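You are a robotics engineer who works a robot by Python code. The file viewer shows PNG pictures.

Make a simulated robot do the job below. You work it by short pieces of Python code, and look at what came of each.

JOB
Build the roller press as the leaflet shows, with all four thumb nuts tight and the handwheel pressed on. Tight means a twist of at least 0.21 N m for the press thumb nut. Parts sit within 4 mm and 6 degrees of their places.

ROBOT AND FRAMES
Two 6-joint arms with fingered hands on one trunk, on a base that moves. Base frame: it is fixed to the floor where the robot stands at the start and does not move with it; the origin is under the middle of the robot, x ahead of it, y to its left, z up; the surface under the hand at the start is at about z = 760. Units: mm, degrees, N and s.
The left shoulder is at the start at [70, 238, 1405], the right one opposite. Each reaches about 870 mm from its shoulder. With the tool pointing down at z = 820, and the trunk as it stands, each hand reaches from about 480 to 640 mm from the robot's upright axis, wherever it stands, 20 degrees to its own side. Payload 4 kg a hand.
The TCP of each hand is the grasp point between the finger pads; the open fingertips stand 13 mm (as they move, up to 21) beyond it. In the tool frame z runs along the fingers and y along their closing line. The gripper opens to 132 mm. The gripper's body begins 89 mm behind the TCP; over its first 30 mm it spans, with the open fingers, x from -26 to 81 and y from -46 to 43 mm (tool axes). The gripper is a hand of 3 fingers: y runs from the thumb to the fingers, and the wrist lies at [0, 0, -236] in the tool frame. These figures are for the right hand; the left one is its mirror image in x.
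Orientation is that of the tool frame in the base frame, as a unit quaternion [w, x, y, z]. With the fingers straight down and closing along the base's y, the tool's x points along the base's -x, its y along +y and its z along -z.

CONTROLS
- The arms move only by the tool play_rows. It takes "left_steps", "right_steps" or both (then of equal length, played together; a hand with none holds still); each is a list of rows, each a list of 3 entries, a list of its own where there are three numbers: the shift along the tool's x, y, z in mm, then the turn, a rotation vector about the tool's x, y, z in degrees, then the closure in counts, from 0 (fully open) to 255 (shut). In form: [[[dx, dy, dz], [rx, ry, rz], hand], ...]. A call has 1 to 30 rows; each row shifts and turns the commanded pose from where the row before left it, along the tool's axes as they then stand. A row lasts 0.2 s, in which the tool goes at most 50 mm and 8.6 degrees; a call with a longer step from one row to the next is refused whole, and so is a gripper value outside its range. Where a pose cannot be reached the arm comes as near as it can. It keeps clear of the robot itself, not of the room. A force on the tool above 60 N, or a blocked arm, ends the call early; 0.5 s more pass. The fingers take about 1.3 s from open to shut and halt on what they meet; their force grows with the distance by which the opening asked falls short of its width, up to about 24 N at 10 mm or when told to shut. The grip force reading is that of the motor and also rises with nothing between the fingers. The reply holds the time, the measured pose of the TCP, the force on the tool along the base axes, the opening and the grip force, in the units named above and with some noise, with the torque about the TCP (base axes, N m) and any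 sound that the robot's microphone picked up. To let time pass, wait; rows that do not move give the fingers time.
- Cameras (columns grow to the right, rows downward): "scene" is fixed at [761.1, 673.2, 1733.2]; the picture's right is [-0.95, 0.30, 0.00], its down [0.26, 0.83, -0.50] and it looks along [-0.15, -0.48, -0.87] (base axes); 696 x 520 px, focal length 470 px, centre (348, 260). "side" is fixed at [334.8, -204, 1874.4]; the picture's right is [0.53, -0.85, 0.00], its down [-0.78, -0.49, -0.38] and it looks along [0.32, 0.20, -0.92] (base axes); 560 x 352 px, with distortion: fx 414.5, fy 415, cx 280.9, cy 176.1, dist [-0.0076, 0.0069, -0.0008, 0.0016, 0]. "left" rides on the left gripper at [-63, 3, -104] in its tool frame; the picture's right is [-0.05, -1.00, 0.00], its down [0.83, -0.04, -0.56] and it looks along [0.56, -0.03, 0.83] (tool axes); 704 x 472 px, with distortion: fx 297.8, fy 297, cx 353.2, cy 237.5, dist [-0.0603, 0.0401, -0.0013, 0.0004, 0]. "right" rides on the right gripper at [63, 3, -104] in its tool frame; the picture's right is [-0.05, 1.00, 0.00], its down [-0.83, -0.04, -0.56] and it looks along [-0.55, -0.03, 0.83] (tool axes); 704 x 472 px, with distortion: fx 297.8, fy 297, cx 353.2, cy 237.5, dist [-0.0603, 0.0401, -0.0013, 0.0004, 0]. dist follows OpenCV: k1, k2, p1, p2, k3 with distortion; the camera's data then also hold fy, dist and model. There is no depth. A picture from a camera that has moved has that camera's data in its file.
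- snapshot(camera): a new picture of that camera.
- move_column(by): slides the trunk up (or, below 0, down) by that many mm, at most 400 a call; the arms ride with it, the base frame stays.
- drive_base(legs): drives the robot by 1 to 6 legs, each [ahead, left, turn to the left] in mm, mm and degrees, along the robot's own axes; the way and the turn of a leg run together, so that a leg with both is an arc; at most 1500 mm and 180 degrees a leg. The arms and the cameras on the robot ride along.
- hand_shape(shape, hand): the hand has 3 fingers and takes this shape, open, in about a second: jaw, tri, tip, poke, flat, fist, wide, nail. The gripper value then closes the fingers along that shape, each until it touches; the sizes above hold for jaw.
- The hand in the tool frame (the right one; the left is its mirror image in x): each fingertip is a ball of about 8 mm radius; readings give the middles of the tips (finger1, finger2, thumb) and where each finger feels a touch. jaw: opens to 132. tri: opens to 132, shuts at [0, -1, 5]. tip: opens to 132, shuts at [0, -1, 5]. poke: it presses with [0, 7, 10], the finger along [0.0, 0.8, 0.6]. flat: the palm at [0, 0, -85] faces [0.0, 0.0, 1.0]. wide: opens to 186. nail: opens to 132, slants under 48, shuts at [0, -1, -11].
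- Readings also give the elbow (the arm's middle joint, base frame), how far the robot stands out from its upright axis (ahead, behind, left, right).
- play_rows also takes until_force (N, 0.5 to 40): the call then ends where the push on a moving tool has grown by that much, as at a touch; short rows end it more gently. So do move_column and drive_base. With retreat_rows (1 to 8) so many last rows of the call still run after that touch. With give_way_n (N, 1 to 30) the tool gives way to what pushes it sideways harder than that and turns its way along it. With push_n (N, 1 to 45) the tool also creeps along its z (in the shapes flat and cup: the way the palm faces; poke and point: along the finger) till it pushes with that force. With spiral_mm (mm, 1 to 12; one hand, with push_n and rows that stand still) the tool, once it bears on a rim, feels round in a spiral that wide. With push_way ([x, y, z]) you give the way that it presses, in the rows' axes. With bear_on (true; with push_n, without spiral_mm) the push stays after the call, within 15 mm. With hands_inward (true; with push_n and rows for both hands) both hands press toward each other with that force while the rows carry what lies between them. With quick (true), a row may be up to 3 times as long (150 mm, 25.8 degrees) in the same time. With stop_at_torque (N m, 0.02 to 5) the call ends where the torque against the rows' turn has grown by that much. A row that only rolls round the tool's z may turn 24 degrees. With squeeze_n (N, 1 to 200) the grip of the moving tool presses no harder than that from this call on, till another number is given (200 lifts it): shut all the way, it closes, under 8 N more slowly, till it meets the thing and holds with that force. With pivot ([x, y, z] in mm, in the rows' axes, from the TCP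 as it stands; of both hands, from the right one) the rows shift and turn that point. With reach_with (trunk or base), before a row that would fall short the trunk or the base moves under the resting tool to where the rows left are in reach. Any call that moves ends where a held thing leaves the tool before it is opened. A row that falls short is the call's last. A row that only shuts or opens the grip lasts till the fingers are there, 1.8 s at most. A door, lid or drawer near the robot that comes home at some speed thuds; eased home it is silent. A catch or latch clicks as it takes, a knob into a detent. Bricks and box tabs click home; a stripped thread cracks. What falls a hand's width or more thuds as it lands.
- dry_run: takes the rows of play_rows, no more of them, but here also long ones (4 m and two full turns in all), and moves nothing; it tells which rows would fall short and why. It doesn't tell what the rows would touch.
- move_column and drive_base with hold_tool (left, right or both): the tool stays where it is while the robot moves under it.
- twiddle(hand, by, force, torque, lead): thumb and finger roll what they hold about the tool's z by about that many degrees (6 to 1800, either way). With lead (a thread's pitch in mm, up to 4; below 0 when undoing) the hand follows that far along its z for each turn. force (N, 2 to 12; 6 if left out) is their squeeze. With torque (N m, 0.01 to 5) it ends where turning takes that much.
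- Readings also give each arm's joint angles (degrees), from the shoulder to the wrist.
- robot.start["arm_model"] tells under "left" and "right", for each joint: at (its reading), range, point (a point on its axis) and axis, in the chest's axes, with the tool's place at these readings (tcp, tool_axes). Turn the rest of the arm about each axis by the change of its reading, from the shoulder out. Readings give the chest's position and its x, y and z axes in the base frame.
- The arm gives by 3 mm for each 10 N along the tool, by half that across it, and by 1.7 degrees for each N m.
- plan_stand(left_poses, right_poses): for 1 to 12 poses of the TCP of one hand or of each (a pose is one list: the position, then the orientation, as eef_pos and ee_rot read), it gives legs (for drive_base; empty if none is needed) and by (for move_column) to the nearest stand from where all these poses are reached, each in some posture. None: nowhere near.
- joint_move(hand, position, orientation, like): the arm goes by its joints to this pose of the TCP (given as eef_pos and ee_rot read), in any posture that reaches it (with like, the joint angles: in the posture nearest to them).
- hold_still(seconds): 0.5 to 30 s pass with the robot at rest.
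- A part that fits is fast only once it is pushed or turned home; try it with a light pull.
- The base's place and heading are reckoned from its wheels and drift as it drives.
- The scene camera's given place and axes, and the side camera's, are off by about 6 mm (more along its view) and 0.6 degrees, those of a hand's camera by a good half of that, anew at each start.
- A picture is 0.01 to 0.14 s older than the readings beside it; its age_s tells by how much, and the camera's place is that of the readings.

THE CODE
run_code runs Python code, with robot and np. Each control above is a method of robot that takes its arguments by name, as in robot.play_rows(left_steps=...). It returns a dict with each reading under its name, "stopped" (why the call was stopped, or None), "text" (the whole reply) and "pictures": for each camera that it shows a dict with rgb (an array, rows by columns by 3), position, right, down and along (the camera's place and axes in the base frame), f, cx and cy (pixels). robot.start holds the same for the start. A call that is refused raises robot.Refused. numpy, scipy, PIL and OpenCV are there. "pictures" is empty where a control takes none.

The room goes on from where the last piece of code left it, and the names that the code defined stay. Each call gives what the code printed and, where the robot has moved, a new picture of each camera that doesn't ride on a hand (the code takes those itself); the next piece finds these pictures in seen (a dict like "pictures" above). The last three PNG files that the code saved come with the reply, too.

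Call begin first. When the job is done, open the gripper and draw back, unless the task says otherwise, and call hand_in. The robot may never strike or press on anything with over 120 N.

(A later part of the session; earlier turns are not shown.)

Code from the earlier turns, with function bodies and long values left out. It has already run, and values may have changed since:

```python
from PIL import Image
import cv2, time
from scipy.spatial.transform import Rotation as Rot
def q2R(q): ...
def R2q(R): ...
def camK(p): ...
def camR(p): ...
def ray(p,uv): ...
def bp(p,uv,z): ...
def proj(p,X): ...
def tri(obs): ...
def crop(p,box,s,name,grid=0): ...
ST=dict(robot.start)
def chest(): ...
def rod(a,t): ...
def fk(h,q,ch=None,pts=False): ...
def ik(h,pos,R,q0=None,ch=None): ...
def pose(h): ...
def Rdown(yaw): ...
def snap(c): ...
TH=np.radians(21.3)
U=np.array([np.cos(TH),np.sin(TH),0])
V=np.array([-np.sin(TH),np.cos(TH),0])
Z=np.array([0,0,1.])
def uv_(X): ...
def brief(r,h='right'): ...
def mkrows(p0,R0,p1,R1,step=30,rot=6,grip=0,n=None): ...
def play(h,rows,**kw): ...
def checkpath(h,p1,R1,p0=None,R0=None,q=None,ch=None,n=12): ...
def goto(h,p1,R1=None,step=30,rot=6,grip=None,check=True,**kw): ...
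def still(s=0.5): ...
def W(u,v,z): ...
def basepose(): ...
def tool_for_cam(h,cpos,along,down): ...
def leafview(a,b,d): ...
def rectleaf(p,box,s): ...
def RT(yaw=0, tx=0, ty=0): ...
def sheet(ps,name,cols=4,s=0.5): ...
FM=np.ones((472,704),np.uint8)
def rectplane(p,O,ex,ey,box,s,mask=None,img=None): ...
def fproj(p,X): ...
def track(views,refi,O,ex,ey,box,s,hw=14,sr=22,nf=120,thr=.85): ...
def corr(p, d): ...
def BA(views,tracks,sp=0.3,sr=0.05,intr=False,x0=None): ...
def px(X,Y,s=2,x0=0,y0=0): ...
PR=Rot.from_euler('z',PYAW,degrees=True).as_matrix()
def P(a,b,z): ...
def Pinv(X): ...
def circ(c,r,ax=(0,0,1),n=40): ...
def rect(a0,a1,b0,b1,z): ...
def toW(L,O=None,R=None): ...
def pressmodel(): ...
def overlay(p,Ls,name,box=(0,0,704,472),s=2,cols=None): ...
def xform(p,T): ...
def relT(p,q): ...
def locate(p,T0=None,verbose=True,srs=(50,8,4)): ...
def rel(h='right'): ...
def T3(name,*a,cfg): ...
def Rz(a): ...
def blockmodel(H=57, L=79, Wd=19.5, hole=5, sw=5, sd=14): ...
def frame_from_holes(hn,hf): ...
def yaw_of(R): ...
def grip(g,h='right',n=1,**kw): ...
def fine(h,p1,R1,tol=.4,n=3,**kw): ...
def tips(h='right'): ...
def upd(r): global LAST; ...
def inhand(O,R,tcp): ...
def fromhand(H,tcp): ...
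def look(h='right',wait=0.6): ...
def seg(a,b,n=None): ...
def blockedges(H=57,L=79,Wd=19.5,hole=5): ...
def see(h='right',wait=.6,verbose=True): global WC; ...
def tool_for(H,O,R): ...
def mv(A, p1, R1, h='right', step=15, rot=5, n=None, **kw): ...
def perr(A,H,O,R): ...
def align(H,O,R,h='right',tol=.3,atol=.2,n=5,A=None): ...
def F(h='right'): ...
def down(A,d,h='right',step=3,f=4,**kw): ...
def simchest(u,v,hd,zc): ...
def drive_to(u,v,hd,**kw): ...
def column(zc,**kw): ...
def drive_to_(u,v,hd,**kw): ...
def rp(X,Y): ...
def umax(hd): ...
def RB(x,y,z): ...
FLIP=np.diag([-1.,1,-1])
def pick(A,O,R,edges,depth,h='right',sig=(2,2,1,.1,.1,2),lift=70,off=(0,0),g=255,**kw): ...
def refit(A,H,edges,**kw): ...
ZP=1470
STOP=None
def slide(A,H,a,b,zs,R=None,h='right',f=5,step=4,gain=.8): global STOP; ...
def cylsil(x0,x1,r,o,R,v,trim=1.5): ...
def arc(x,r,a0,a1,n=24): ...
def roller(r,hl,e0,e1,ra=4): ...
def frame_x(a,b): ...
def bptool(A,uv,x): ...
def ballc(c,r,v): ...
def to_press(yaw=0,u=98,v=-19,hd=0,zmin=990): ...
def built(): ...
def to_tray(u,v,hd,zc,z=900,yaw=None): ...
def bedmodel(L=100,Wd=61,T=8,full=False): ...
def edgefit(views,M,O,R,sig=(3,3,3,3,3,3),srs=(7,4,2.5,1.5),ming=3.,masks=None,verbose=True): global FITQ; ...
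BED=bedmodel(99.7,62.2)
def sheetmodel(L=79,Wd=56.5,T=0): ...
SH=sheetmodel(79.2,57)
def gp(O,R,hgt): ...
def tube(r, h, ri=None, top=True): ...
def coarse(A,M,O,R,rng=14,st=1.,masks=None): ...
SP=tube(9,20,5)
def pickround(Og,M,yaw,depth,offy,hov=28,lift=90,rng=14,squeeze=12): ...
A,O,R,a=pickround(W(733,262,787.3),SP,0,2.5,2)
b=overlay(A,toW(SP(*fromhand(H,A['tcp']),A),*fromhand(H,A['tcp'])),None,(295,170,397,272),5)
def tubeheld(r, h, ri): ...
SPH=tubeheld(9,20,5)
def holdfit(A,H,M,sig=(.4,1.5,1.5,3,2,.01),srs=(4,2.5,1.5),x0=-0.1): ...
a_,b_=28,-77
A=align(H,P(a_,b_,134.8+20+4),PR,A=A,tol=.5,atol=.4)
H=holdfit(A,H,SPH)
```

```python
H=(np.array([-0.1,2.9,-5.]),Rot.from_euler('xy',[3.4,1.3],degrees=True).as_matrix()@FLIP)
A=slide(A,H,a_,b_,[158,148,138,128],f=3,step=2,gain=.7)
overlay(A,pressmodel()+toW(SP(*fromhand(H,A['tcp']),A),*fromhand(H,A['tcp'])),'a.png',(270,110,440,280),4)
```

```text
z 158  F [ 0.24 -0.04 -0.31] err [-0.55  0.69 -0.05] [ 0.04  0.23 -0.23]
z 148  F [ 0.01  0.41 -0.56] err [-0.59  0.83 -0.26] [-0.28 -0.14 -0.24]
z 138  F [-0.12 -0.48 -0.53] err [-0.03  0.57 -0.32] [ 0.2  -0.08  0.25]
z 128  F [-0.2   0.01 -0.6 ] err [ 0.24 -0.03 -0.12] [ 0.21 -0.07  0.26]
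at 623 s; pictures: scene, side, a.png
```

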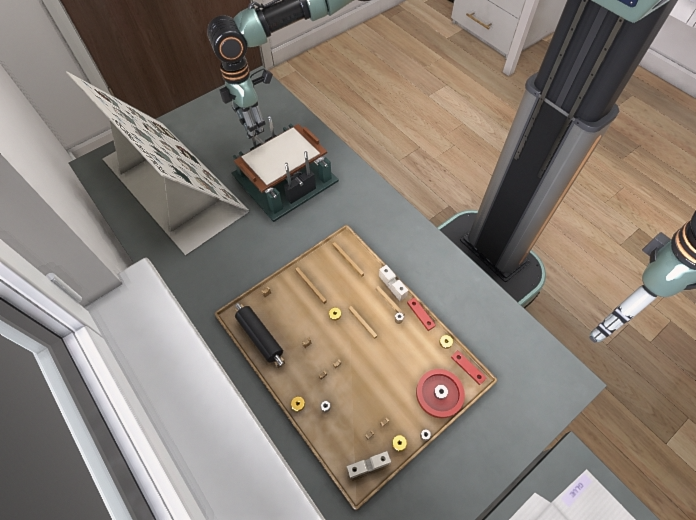

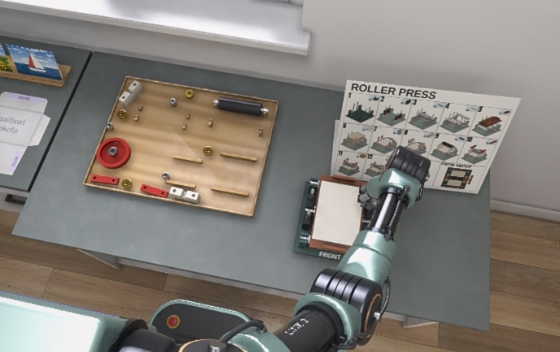

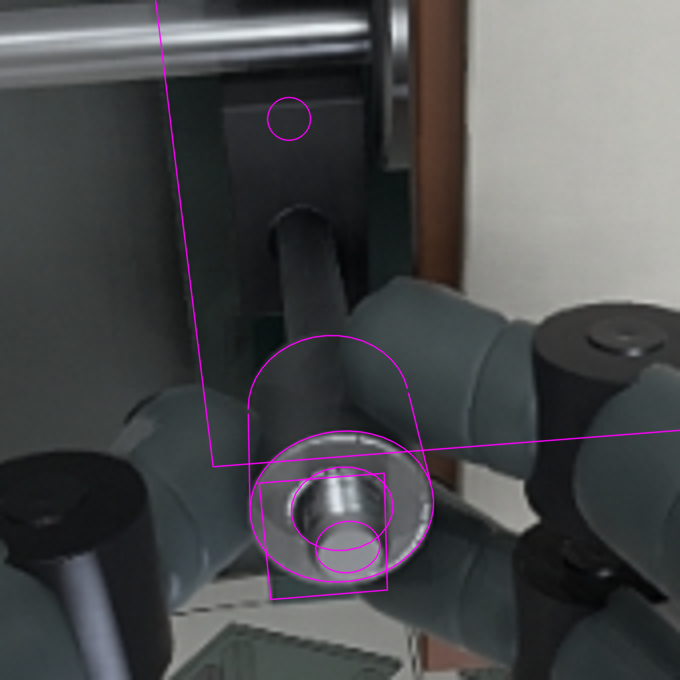

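```python
print(ST['right_joint angles']);column(1430,hold_tool='right');A=see(verbose=False)
def finish_spacer(A,H,a_,b_):
    ztop=91.5-H[0][2]
    A=slide(A,H,a_,b_,[112,ztop],f=2.5,step=2.5,gain=.7)
    r=grip(222,n=2);tips()
    A=see(verbose=False);p=Pinv(A['tcp'][0]);print(p)
    r=mv(A,P(p[0],p[1],150),A['tcp'][1],step=6,until_force=3);brief(r)
    assert not r['stopped']
    r=goto('right',P(a_-10,b_*.6,175),RT(0));A=see(verbose=False)
    return A
def spacers(l): return sum([toW([circ((0,0,0),9),circ((0,0,-20),9)],P(a,b,77.5),PR) for a,b in l],[])
A=finish_spacer(A,H,a_,b_)
overlay(A,spacers([(28,-77)])+toW(bedmodel(99.7,62.2,full=True),P(0,0,75.5),PR)+toW(SH,P(0,0,78.5),PR),'a.png',(180,0,600,330),2.2)
```

```text
[23.9, 25.5, 0.0, 52.4, 27.6, -79.1, -107.0]
z 112  F [ 0.86 -0.52  0.08] err [-0.53  0.36  0.16] [-0.17  0.34 -0.25]
z 96.5  F [-0.71  1.43 -0.01] err [-0.12 -0.86  0.89] [-0.08 -0.3  -0.24]
15.5 0.0 [[11.7, 17.3, 6.0], [-12.3, 16.5, 5.1], [-0.1, -16.8, 3.8]] {}
[ 27.74 -81.15  91.35]
t=634.6 stop=None p=[ 744.4 -212.   923.4] uvz=[ 616.54 -467.92  923.4 ] F=[0.4, 0.2, 0.2] T=[0.02, 0.0, 0.04] w=15.1 g=0.1
at 636 s; pictures: scene, side, a.png
```

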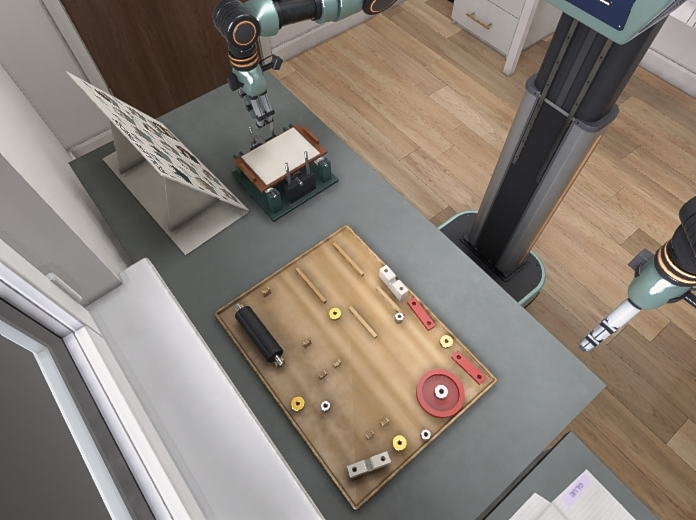

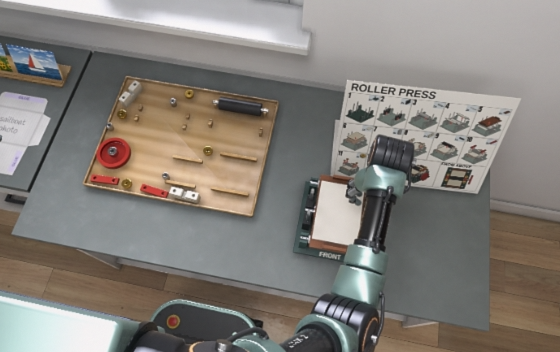

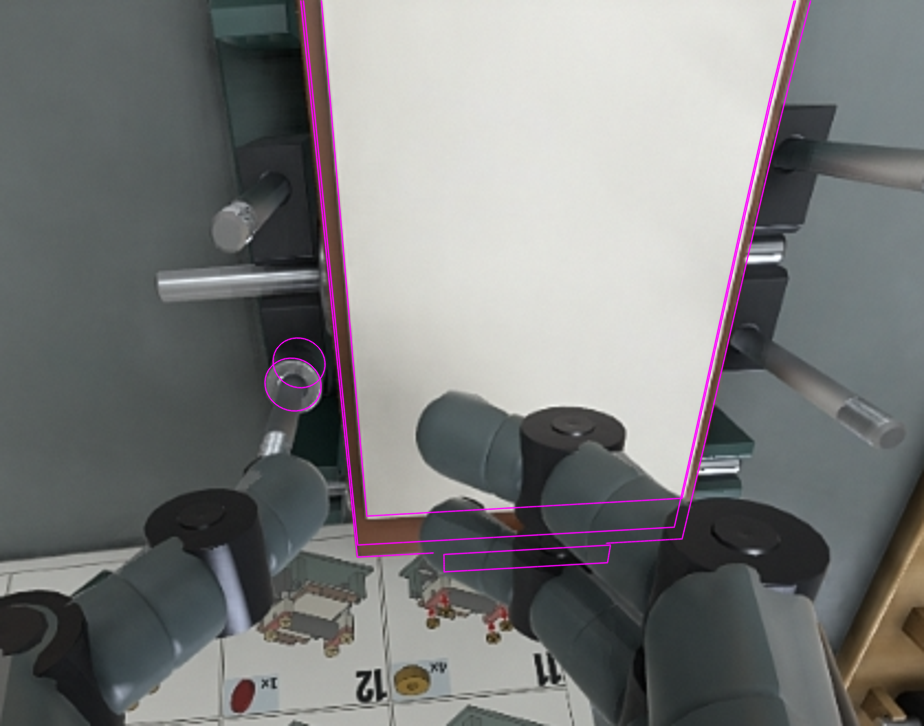

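```python
column(ZP);to_tray(98,140,52,1400,z=880,yaw=0);r=grip(200,n=2)
r=goto('right',W(755,322,835),RT(0));A=look()
R=Rz(np.degrees(TH));O=coarse(A,SP,W(738,326,787.3),R);O,_=edgefit(A,SP,O,R,sig=(2,2,.5,.01,.01,.01),srs=(3,1.5));print(uv_(O))
def ortho(A,z,box,s=5,name=None):
    # rectified plan view at height z, with a 10 mm grid; box=(u0,u1,v0,v1)
    u0,u1,v0,v1=box;im=rectplane(A,Z*z,-V,U,(-v1,u0,-v0,u1),s).copy()
    for u in range(int(np.ceil(u0/10))*10,u1,10):
        for v in range(int(np.ceil(v0/10))*10,v1,10):
            cv2.circle(im,(int((v1-v)*s),int((u1-u)*s)),1,(0,255,255),-1)
        if u%20==0: cv2.putText(im,str(u),(0,int((u1-u)*s)),0,.4,(0,255,255))
    for v in range(int(np.ceil(v0/20))*20,v1,20): cv2.putText(im,str(v),(int((v1-v)*s),12),0,.4,(0,255,255))
    if name: Image.fromarray(im).save(name)
    return im
ortho(A,775,(690,810,270,370),6,'a.png');Osp=O
```

```text
base [ 99.63 140.19   0.  ] 51.7 None
t=644.8 stop=None p=[548.7 513.3 915.2] uvz=[697.68 278.92 915.2 ] F=[0.1, -0.4, -1.3] T=[0.01, 0.02, -0.01] w=15.1 g=0.1
[12.7, 23.6, 0.0, 87.9, 23.4, -100.6, -38.9]
coarse [-2.64  4.25  0.  ]
fit [ 0.62  0.29  0.11 -0.    0.   -0.  ] n 104 med 0.47
[735.98 330.54 787.41]
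at 648 s; pictures: scene, side, a.png
```

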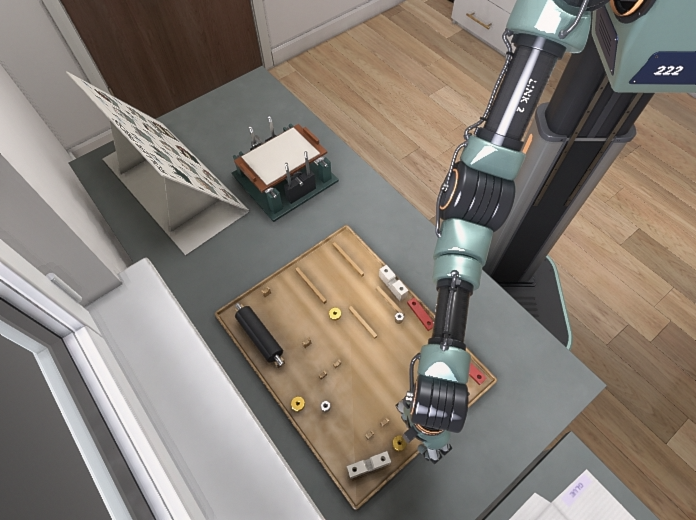

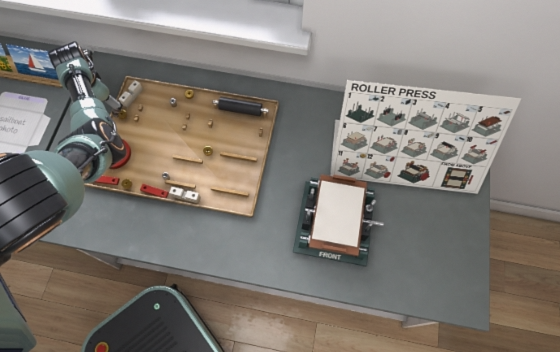

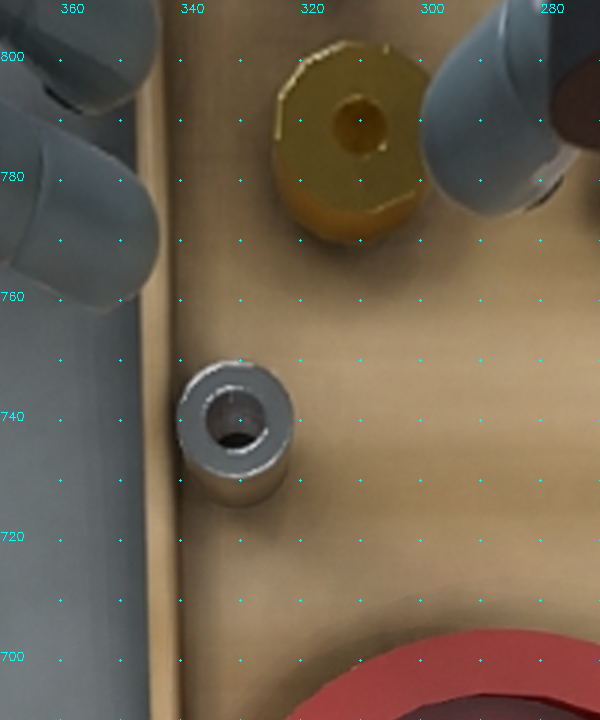

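```python
r=goto('right',Osp+Z*35,RT(-90),rot=8)
A,O,R,a=pickround(Osp,SP,-179,0,-2.5,rng=5);print(ST['right_joint angles'])
A,H=pick(A,O,R,SP,-0.6,off=(0,-2.5),sig=(2,2,.5,.01,.01,.01),lift=90,squeeze_n=12)
H=(np.array([0,2.8,H[0][2]]),FLIP.copy());H=holdfit(A,H,SPH,srs=(5,3,1.5))
b=overlay(A,toW(SP(*fromhand(H,A['tcp']),A),*fromhand(H,A['tcp'])),None,(305,160,407,262),5)
Image.fromarray(np.hstack([a,b])).save('a.png')
```

```text
coarse [-0.93  0.36  0.  ]
fit [-0.43  0.14 -0.36 -0.    0.   -0.  ] n 105 med 0.38
fit [1.75 1.49 0.05 0.   0.   0.  ] n 103 med 0.34
[29.8, 14.5, 0.0, 45.1, 13.5, -75.8, 129.7]
fit [-0.49 -0.22  0.06  0.    0.   -0.  ] n 105 med 0.36
  before grip [-0.01  0.17  6.52]
9.6 10.1 [[12.3, 9.7, 4.3], [-12.2, 9.8, 5.0], [-0.3, -14.9, 4.3]] {'right_touch': [[7.0, 6.2, 3.8], [-7.1, 4.9, 5.2], [0.9, -8.6, 5.2]]}
  F [-0.01  0.23  0.68]
  lifted F [-0.35 -0.09 -0.6 ] None
9.0 11.7 [[12.3, 9.7, 4.3], [-12.2, 9.8, 5.0], [-0.3, -14.1, 3.1]] {'right_touch': [[7.2, 5.1, 4.2], [-6.6, 5.2, 5.3], [1.6, -8.3, 2.9]]}
fit [ 0.15 -1.39  1.63 -1.52  1.11  0.  ] n 69 med 0.35
  H [-0.25  1.41 -0.59] [ 1.52  1.11 -0.  ]
at 665 s; pictures: scene, side, a.png
```

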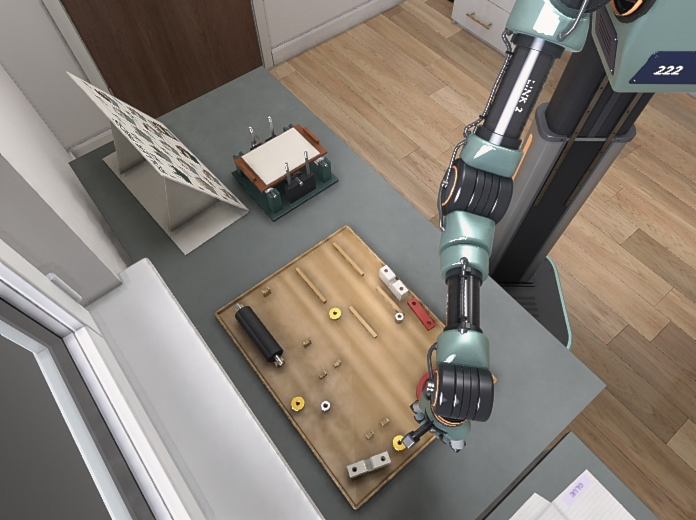

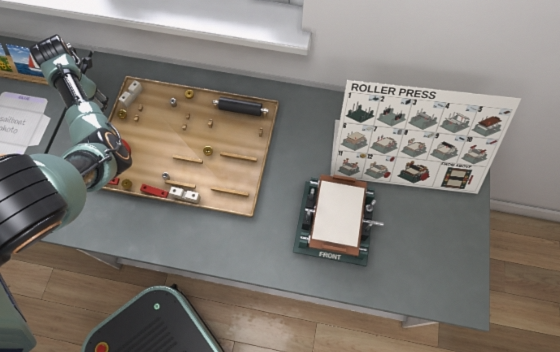

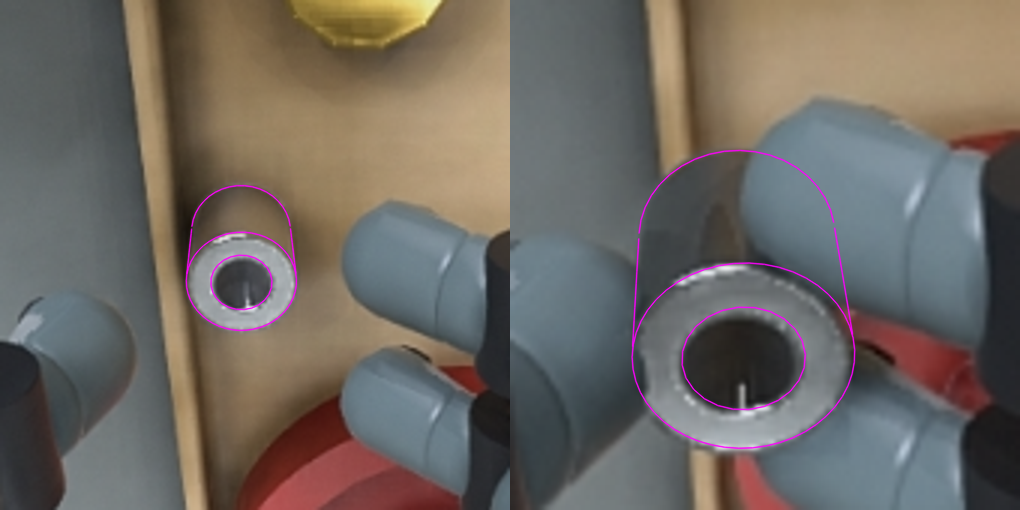

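```python
def place_spacer(H,a_,b_):
    to_press(yaw=0)
    A=see();r=mv(A,*tool_for(H,P(a_,b_,134.8+20+18),PR),step=20)
    column(1440,hold_tool='right');A=see(verbose=False)
    H=holdfit(A,H,SPH,sig=(.3,1.5,1,2,1,.01))
    A=align(H,P(a_,b_,134.8+20+4),PR,A=A,tol=.5,atol=.5,n=4)
    im=overlay(A,pressmodel()+toW(SP(*fromhand(H,A['tcp']),A),*fromhand(H,A['tcp'])),None,(270,110,440,280),3)
    A=slide(A,H,a_,b_,[148,138,128],f=3,step=2,gain=.7)
    if STOP: Image.fromarray(im).save('a.png');return A,H,False
    A=finish_spacer(A,H,a_,b_)
    DONE.append((a_,b_))
    b=overlay(A,spacers(DONE)+toW(SH,P(0,0,78.5),PR),None,(100,0,600,300),1.7)
    Image.fromarray(np.hstack([im,b])).save('a.png')
    return A,H,True
DONE=[(28,-77)]
A,H,ok=place_spacer(H,-28,-77);print(ok)
```

```text
base [ 95.78 -15.88   0.  ] -1.1 None
t=676.5 stop=None p=[ 677.4 -174.9  990.5] uvz=[ 567.59 -409.02  990.5 ] F=[0.5, 0.1, -0.1] T=[0.02, 0.01, 0.01] w=9.6 g=11.5
   right_touch [[6.5, 5.4, 3.7], [-7.8, 4.5, 4.1], [1.1, -7.5, 2.9]]
[12.5, 24.4, 0.0, 89.0, 24.2, -101.5, -90.6]
locate n 116 med 0.05 shift at tcp [ 1.65 -1.69  0.04] rot [ 0.02  0.01 -0.11]
fit [ 0.01 -1.04  0.8   1.32 -0.59  0.  ] n 77 med 0.48
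  H [-0.13  0.4  -1.42] [0.2  0.52 0.  ]
  err [-0.57 -1.38 15.53] [ 1.37 -0.56 -0.03]
  err [-0.74 -0.51  0.39] [0.03 0.02 0.  ]
  err [-0.22  0.95 -0.35] [0.04 0.01 0.01]
  err [-0.42 -0.33 -0.38] [ 0.02 -0.   -0.  ]
z 148  F [ 0.02  0.14 -0.33] err [ 0.75 -0.38  0.54] [ 0.04 -0.   -0.  ]
z 138  F [ 0.06 -0.22 -0.45] err [-0.04  0.09 -0.47] [ 0.03 -0.01 -0.  ]
z 128  F [ 0.46  0.04 -0.47] err [-0.08 -0.63  0.77] [ 0.03  0.02 -0.01]
z 112  F [ 0.24  0.35 -0.41] err [ 0.08 -0.1   0.13] [ 0.02  0.01 -0.01]
z 92.92402931449938  F [-0.23 -0.17 -0.41] err [-0.06  0.04 -0.17] [-0.25 -0.27 -0.01]
17.7 0.1 [[12.5, 16.3, 4.6], [-11.8, 15.9, 5.1], [-1.0, -16.8, 3.9]] {}
[-28.22 -77.55  91.56]
t=700.5 stop=None p=[ 688.5 -234.2  921.8] uvz=[ 556.4 -468.3  921.8] F=[0.0, 0.2, 0.4] T=[0.01, 0.01, -0.01] w=18.8 g=0.1
True
at 702 s; pictures: scene, side, a.png
```

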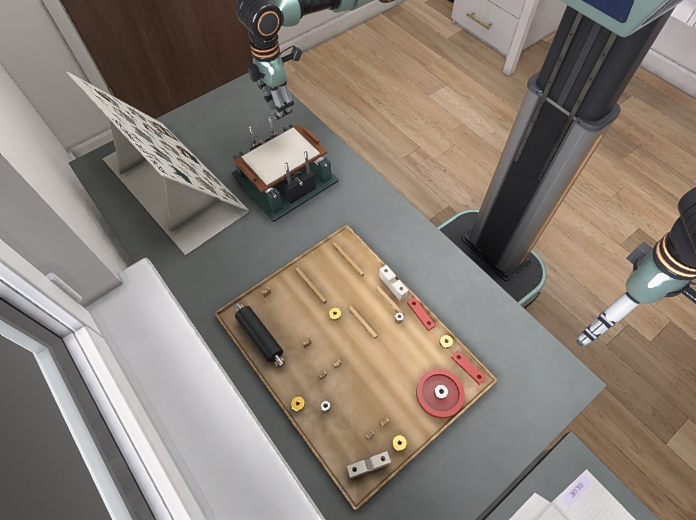

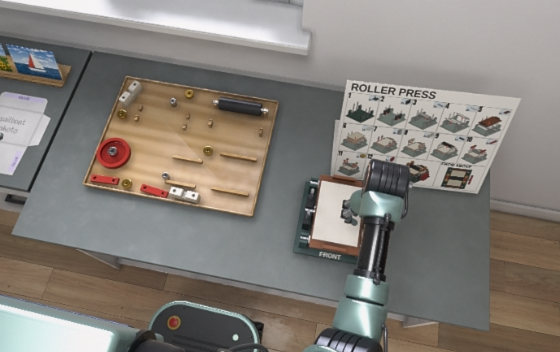

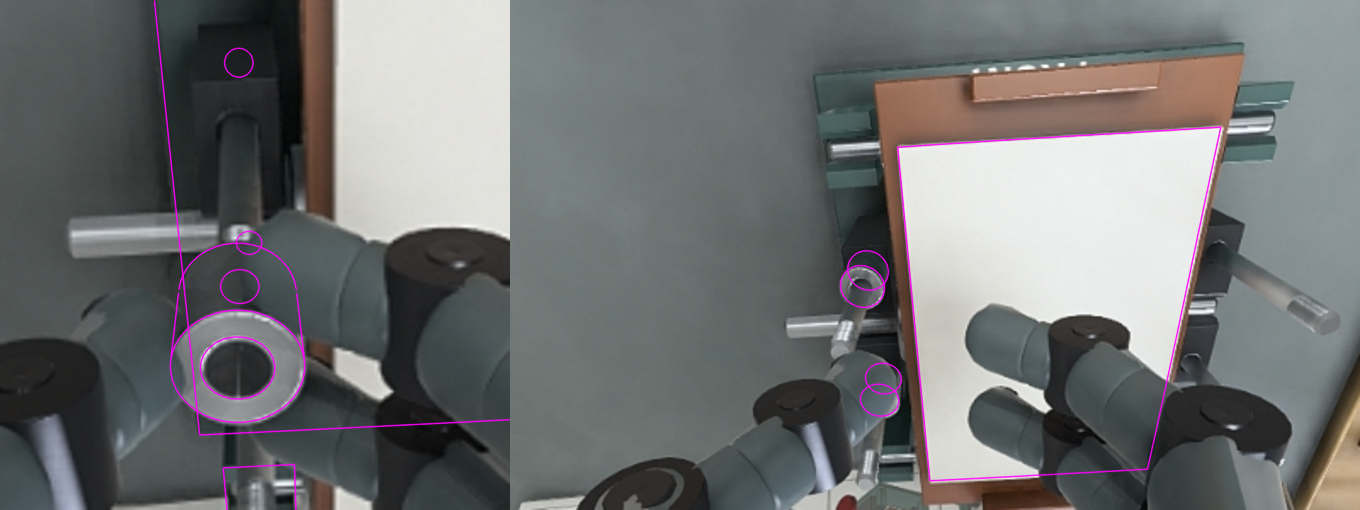

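```python
def get_spacer(u,v,yaw,stand,depth=0.8):
    column(ZP);to_tray(*stand,z=870,yaw=yaw);r=grip(200,n=2)
    A,O,R,a=pickround(W(u,v,787.3),SP,yaw,0,-2,rng=12);print(ST['right_joint angles'])
    A,H=pick(A,O,R,SP,depth,off=(0,-2),sig=(2,2,.5,.01,.01,.01),lift=85,squeeze_n=12)
    H=(np.array([0,2.,-depth-.7]),FLIP.copy());H=holdfit(A,H,SPH,sig=(.3,1.5,1,2,1,.01),srs=(5,3,1.5))
    b=overlay(A,toW(SP(*fromhand(H,A['tcp']),A),*fromhand(H,A['tcp'])),None,(305,160,407,262),5)
    Image.fromarray(np.hstack([a,b])).save('b.png');return A,H
A,H=get_spacer(857,166,10,(98,110,56,1330))
```

```text
base [ 94.28 104.17   0.  ] 57.0 None
t=712.3 stop=None p=[523.6 528.4 870.4] uvz=[679.78 302.11 870.4 ] F=[-0.3, 0.3, -0.2] T=[-0.02, 0.01, -0.02] w=18.8 g=0.1
[13.2, 25.6, 0.0, 91.3, 25.9, -104.3, -43.3]
coarse [ 1.5  -1.66  0.  ]
fit [ 0.25 -0.23  0.25  0.    0.    0.  ] n 102 med 0.43
fit [-0.34  0.55  0.27  0.    0.   -0.  ] n 97 med 0.45
[25.1, 41.3, 0.0, 44.4, 37.5, -79.0, -71.6]
fit [ 0.18 -0.64 -0.14 -0.    0.    0.  ] n 106 med 0.44
  before grip [1.58 0.55 3.85]
10.3 8.8 [[12.0, 11.9, 3.3], [-12.1, 13.2, 5.7], [0.3, -12.5, 2.0]] {'right_touch': [[7.1, 7.6, 4.0], [-8.6, 8.8, 5.1], [-0.3, -4.7, 3.4]]}
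  F [-0.06 -0.14  0.1 ]
  lifted F [ 0.02  0.25 -0.59] None
9.5 11.7 [[11.9, 10.7, 3.6], [-11.6, 11.9, 4.0], [0.6, -12.3, 3.8]] {'right_touch': [[7.3, 7.1, 4.2], [-8.2, 8.3, 4.4], [-0.7, -5.3, 4.3]]}
fit [ 0.12  0.95  0.62  0.27  1.01 -0.  ] n 52 med 0.54
  H [-0.22  2.95 -2.12] [-0.27  1.01  0.  ]
at 727 s; pictures: scene, side, b.png
```

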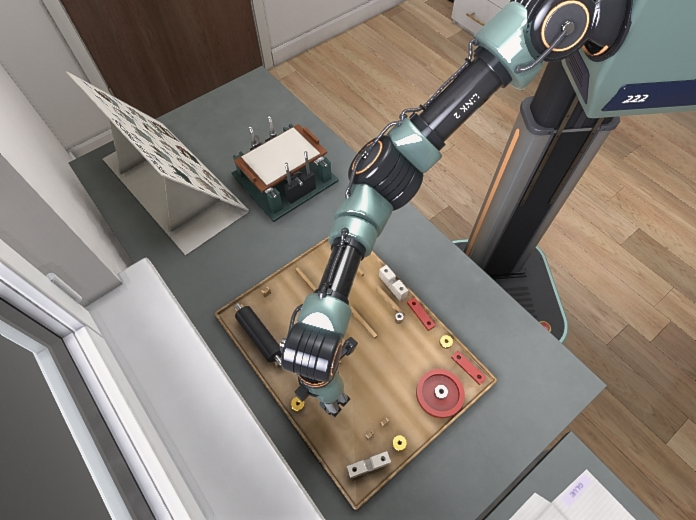

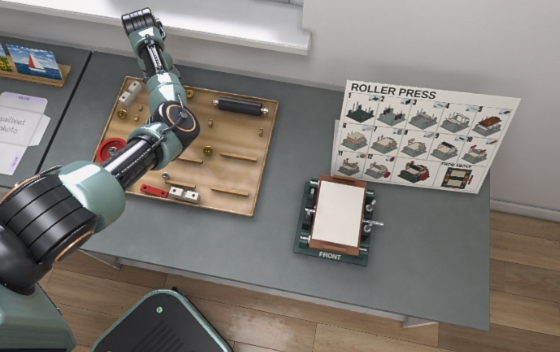

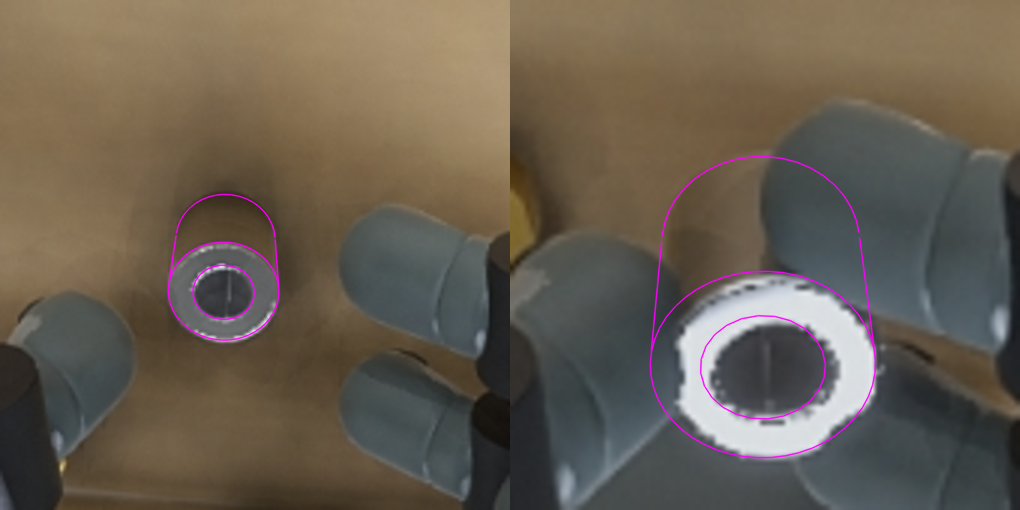

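```python
def finish_spacer(A,H,a_,b_):
    ztop=(93.3 if b_>0 else 91.5)-H[0][2]
    A=slide(A,H,a_,b_,[112,ztop],f=2.5,step=2.5,gain=.7)
    r=grip(222,n=2);tips()
    A=see(verbose=False);p=Pinv(A['tcp'][0]);print(p)
    r=mv(A,P(p[0],p[1],150),A['tcp'][1],step=6,until_force=3);brief(r)
    assert not r['stopped']
    r=goto('right',P(a_+25,b_*.6,175),RT(0));A=see(verbose=False)
    return A
H=(np.array([0,3.5,-2.3]),FLIP.copy())
A,H,ok=place_spacer(H,28,77);print(ok)
```

```text
base [ 95.35 -14.21   0.  ] 0.0 None
t=736.3 stop=None p=[ 681.1 -166.  1010.8] uvz=[ 574.28 -402.07 1010.8 ] F=[0.8, 0.2, 0.2] T=[0.0, 0.03, -0.01] w=9.4 g=11.9
   right_touch [[7.3, 6.9, 4.2], [-8.0, 8.1, 4.0], [-0.2, -5.0, 4.4]]
[12.5, 26.5, 0.0, 92.0, 27.0, -104.3, -88.7]
locate n 127 med 0.05 shift at tcp [ 1.3  -1.62 -0.31] rot [0.04 0.05 0.07]
fit [ 0.1  -0.47  0.08  0.13  1.34  0.  ] n 67 med 0.39
  H [-0.2   3.03 -2.38] [-0.13  1.34 -0.  ]
  err [ 0.32 -0.99 15.88] [0.04 1.33 0.15]
  err [-0.33 -1.4  -0.5 ] [ 0.12 -0.19 -0.14]
  err [-0.07 -0.21 -0.26] [ 0.11 -0.21 -0.14]
z 148  F [-0.99  0.19 -0.29] err [ 0.22  0.13 -0.14] [-0.32  0.19 -0.14]
z 138  F [ 0.23  0.36 -0.13] err [-0.69  0.13  0.43] [ 0.03 -0.03  0.37]
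z 128  F [-0.29 -0.4  -0.54] err [-0.34 -0.16 -0.24] [ 0.01 -0.   -0.11]
z 112  F [-1.28  0.14 -0.01] err [-0.16 -0.35 -0.93] [ 0.   -0.01 -0.12]
z 95.68432640834834  F [-2.69 -0.19  0.08] err [-0.33 -0.21  0.62] [-0.    0.02 -0.07]
16.9 0.1 [[11.5, 15.1, 4.3], [-12.6, 15.6, 5.6], [-0.4, -17.2, 4.3]] {'right_touch': [None, None, [5.1, -18.5, 13.5]]}
[28.48 74.14 94.12]
t=759.9 stop=None p=[685.1 -72.1 921.2] uvz=[ 612.11 -316.04  921.2 ] F=[0.2, -0.9, 0.1] T=[0.0, 0.01, -0.01] w=17.9 g=0.0
True
at 761 s; pictures: scene, side, a.png
```

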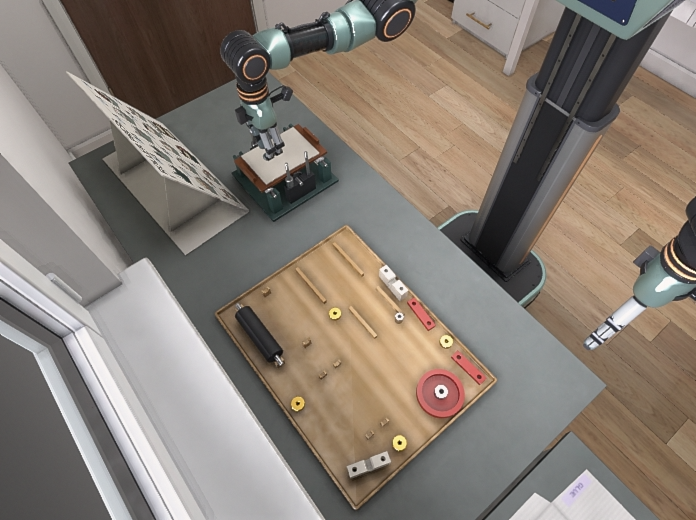

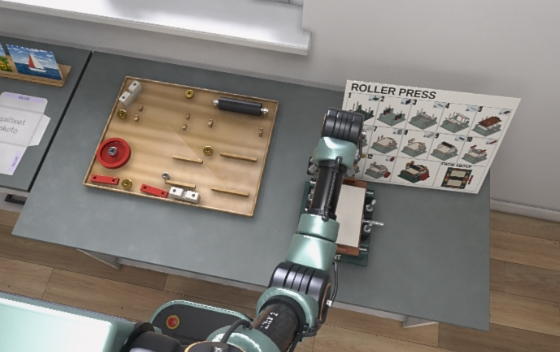

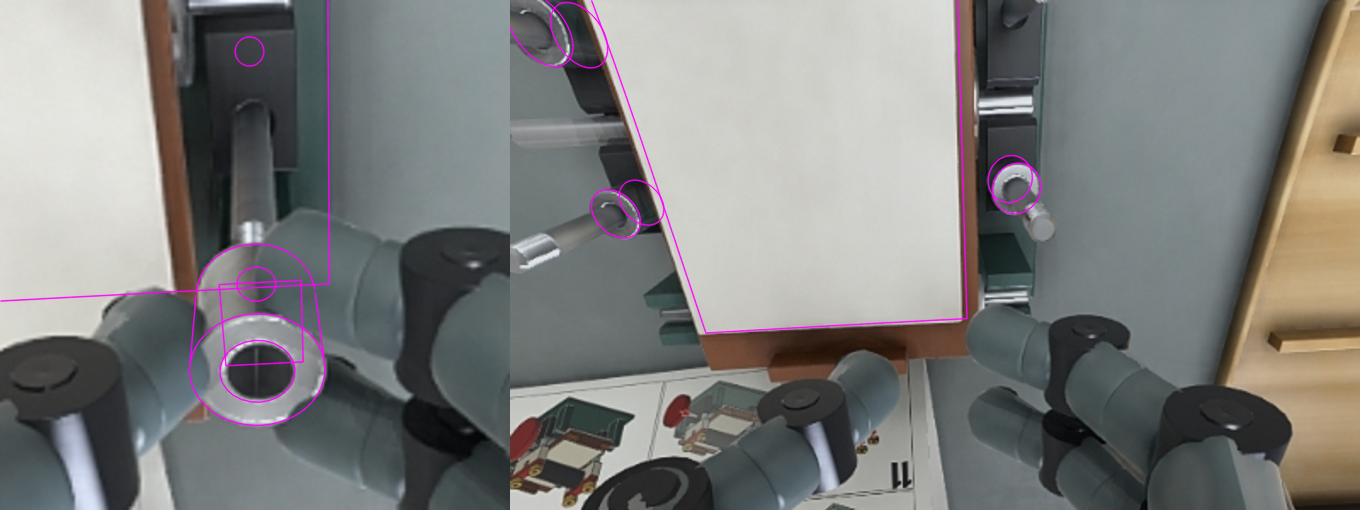

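```python
SH=sheetmodel(79.8,57.5)
def survey(name='a.png',pos=(-40,0,215),extra=None):
    column(ZP,hold_tool='right')
    r=goto('right',P(*pos),RT(0));r=grip(0,n=2);A=see()
    o,r_=edgefit(A,BED,P(0,0,75.5),PR,sig=(3,2,.5,.1,.1,1),srs=(4,2.5,1.5),masks=FM,verbose=False);print('bed',Pinv(o),round(yaw_of(r_)-.45,2),FITQ)
    o,r_=edgefit(A,SH,P(0,0,78.7),PR,sig=(3,3,.5,.1,.1,2),srs=(6,3,1.5),masks=FM,ming=12,verbose=False);print('sheet',Pinv(o),round(yaw_of(r_)-.45,2),FITQ)
    overlay(A,toW(bedmodel(99.7,62.2,full=True),P(0,0,75.5),PR)+toW(SH,P(0,0,78.7),PR)+spacers(DONE)+(extra or []),name,(130,0,580,330),2.2);return A
A=survey()
```

```text
locate n 98 med 0.04 shift at tcp [-1.68 -2.53 -0.58] rot [-0.13 -0.02 -0.01]
bed [ 0.29 -0.37 75.29] 0.41 (191, 0.2654280512302503)
sheet [ 0.13 -1.83 78.96] -0.46 (220, 0.2353472365376685)
at 766 s; pictures: scene, side, a.png
```

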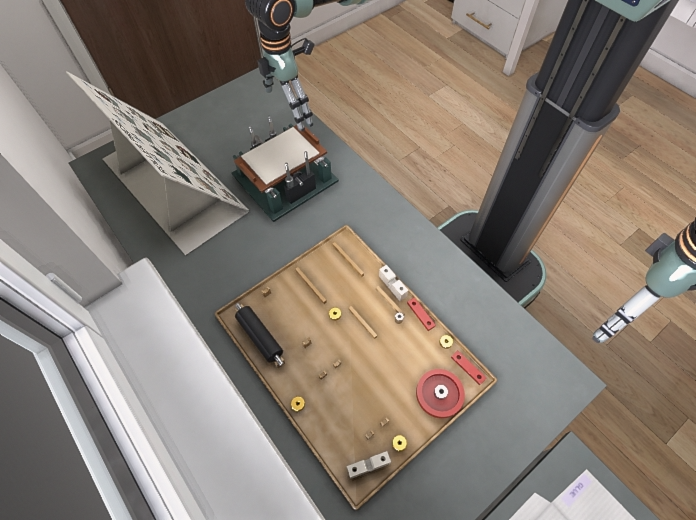

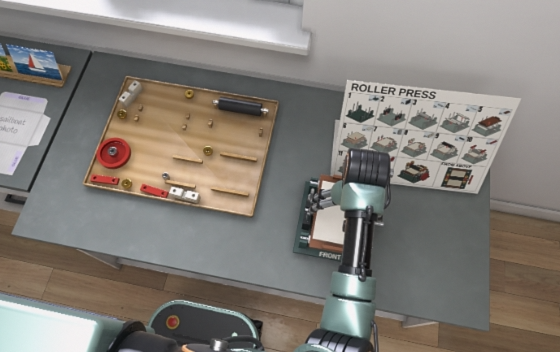

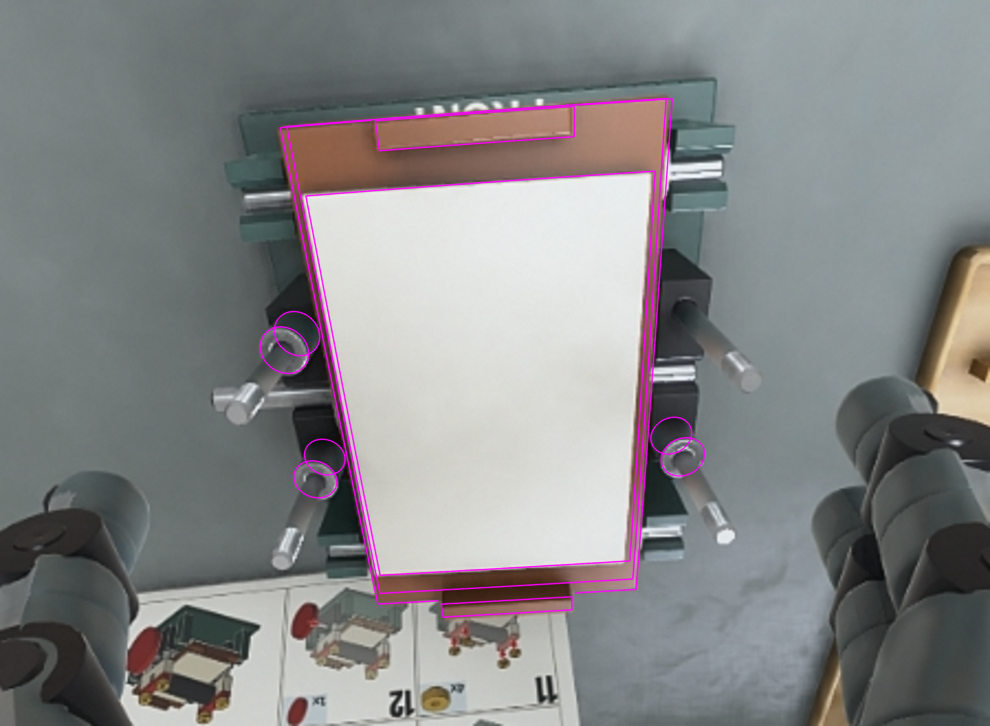

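```python
to_tray(98,40,48,1400,z=880,yaw=0);r=grip(200,n=2)
r=goto('right',W(645,112,835),RT(0));A=look()
R=Rz(np.degrees(TH));O=coarse(A,SP,W(616,110,787.3),R,8);O,_=edgefit(A,SP,O,R,sig=(2,2,.5,.01,.01,.01),srs=(3,1.5));print(uv_(O))
ortho(A,779,(555,660,40,170),6,'a.png');Osp=O
```

```text
base [101.03  37.24   0.  ] 47.8 None
t=773.1 stop=None p=[609.  386.3 919.2] uvz=[707.72 138.69 919.2 ] F=[0.4, -0.1, 0.3] T=[-0.02, 0.01, -0.01] w=131.4 g=0.1
[12.5, 24.0, 0.0, 88.7, 23.7, -101.3, -42.6]
coarse [1.66 1.5  0.  ]
fit [ 0.25 -0.32 -0.02  0.    0.   -0.  ] n 98 med 0.46
[617.91 111.18 787.28]
at 778 s; pictures: scene, side, a.png
```

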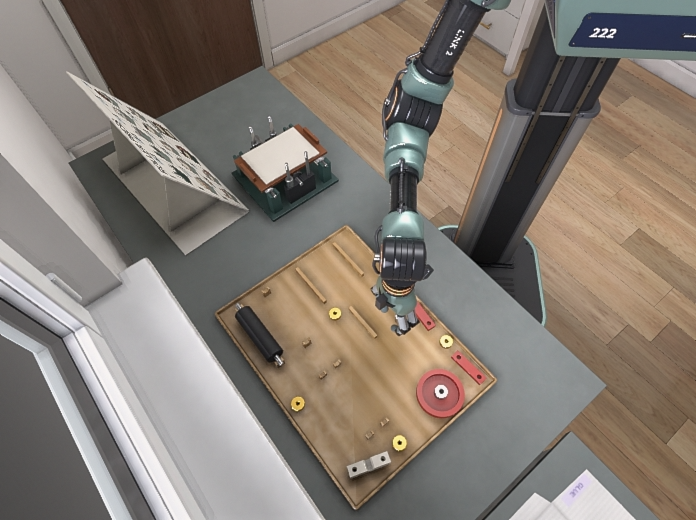

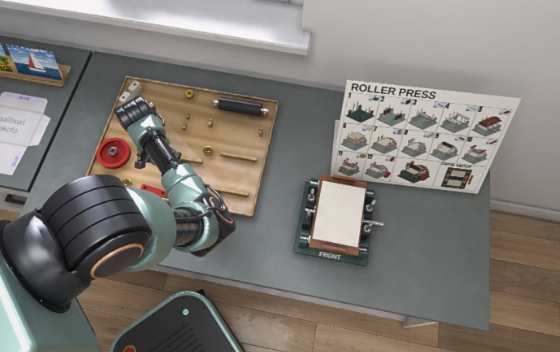

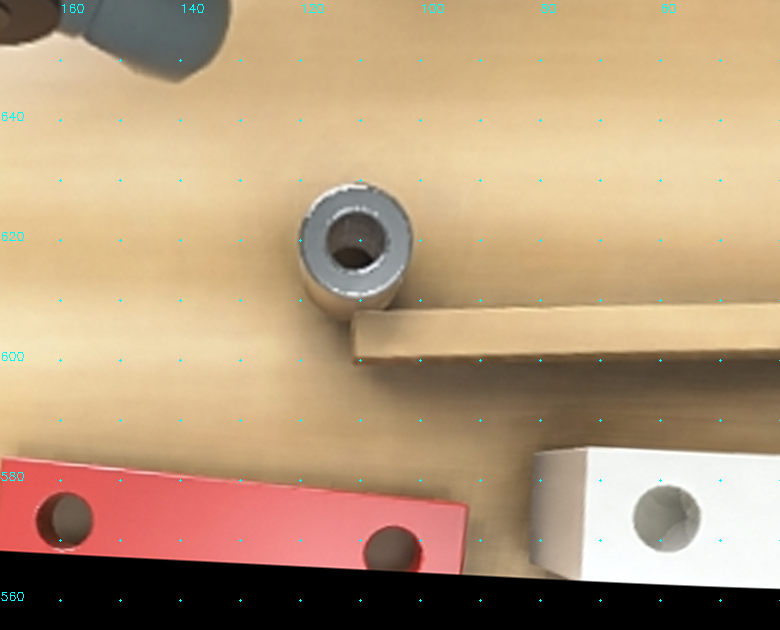

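```python
A,O,R,a=pickround(Osp,SP,0,0,-1.5,rng=4)
A,H=pick(A,O,R,SP,0.3,off=(1,-1.5),sig=(2,2,.5,.01,.01,.01),lift=85,squeeze_n=12)
H=(np.array([0,2.5,-1.]),FLIP.copy());H=holdfit(A,H,SPH,sig=(.3,1.5,1,2,1,.01),srs=(5,3,1.5))
overlay(A,toW(SP(*fromhand(H,A['tcp']),A),*fromhand(H,A['tcp'])),'b.png',(305,160,407,262),5)
def finish_spacer(A,H,a_,b_):
    ztop=96.5-H[0][2]
    A=slide(A,H,a_,b_,[112,ztop],f=2.5,step=2.5,gain=.7)
    r=grip(222,n=2);tips()
    A=see(verbose=False);p=Pinv(A['tcp'][0]);print(p)
    r=mv(A,P(p[0],p[1],150),A['tcp'][1],step=6,until_force=3);brief(r)
    assert not r['stopped']
    r=goto('right',P(a_+25,b_*.6,175),RT(0));A=see(verbose=False)
    return A
assert 7<ST['right_width']<13
A,H,ok=place_spacer(H,-28,77);print(ok)
if ok: A=survey('c.png')
```

```text
coarse [0. 0. 0.]
fit [-0.25 -0.18 -0.13  0.    0.   -0.  ] n 100 med 0.37
fit [ 1.69  0.27 -0.18 -0.    0.    0.  ] n 103 med 0.48
fit [-0.69 -0.2  -0.13 -0.    0.    0.  ] n 101 med 0.48
  before grip [0.45 0.73 6.03]
7.3 10.3 [[12.2, 12.4, 4.4], [-12.1, 7.1, 4.6], [-0.7, -14.3, 3.7]] {'right_touch': [[8.9, 7.6, 4.5], [-5.5, 3.6, 4.7], [0.8, -6.5, 4.2]]}
  F [-0.14  0.19  0.07]
  lifted F [-0.34  0.29 -0.18] None
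7.3 10.2 [[12.4, 12.4, 6.0], [-12.1, 7.1, 4.6], [-0.7, -14.3, 3.7]] {'right_touch': [[9.1, 7.0, 4.9], [-5.6, 4.2, 4.7], [1.2, -7.2, 4.3]]}
fit [-0.25 -0.23 -1.14 -2.16  0.79 -0.  ] n 79 med 0.5
  H [0.15 2.27 0.14] [2.16 0.79 0.  ]
base [103.96 -11.12   0.  ] -0.5 None
t=797.2 stop=None p=[ 681.6 -169.9  991.2] uvz=[ 573.32 -405.89  991.2 ] F=[0.7, -0.1, -0.6] T=[-0.03, -0.01, -0.03] w=6.6 g=9.0
   right_touch [[8.0, 6.7, 4.7], [-6.2, 3.5, 5.0], [-0.6, -8.1, 4.5]]
[12.0, 25.4, 0.0, 89.2, 25.4, -101.3, -90.5]
locate n 121 med 0.05 shift at tcp [-0.58 -3.13 -0.94] rot [-0.01 -0.01  0.01]
fit [-0.25 -0.74 -0.38  0.66  0.08  0.  ] n 86 med 0.58
  H [0.15 1.51 0.49] [1.51 0.87 0.01]
  err [-0.57 -0.97 13.5 ] [ 0.89  0.05 -0.22]
  err [-0.8  -1.35 -0.31] [-0.24 -0.02  0.09]
  err [ 0.88  0.17 -0.05] [-0.22 -0.04  0.08]
  err [-0.34 -0.01  0.17] [0.43 0.11 0.1 ]
z 148  F [ 0.49  0.07 -0.16] err [-0.08 -0.08  1.13] [ 0.08 -0.21  0.08]
z 138  F [-0.16  0.03 -0.31] err [ 1.   -0.58 -0.61] [-0.35  0.13  0.08]
z 128  F [1.97 0.22 0.53] err [ 0.29 -0.13 -0.23] [ 0.   -0.07 -0.44]
z 112  F [ 3.26 -0.26  0.76] err [0.19 0.18 0.82] [-0.01 -0.21  0.03]
z 96.01450359790469  F [ 2.88 -0.55  0.41] err [ 0.49  0.21 -1.  ] [ 0.31  0.17 -0.03]
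15.2 0.1 [[12.1, 16.1, 4.6], [-11.7, 15.2, 4.9], [-0.3, -16.8, 3.9]] {}
[-28.92  75.13  95.27]
t=821.2 stop=None p=[630.4 -90.5 923. ] uvz=[ 554.46 -313.31  923.  ] F=[-0.8, -0.3, -0.2] T=[0.03, -0.03, -0.01] w=15.6 g=0.1
True
locate n 97 med 0.04 shift at tcp [-0.47 -4.13  1.02] rot [ 0.03  0.04 -0.06]
bed [ 0.01  0.7  74.69] -0.16 (199, 0.4253471818278562)
sheet [-0.04 -2.66 78.99] -0.16 (220, 0.23400066173160436)
at 828 s; pictures: scene, side, b.png, a.png, c.png
```

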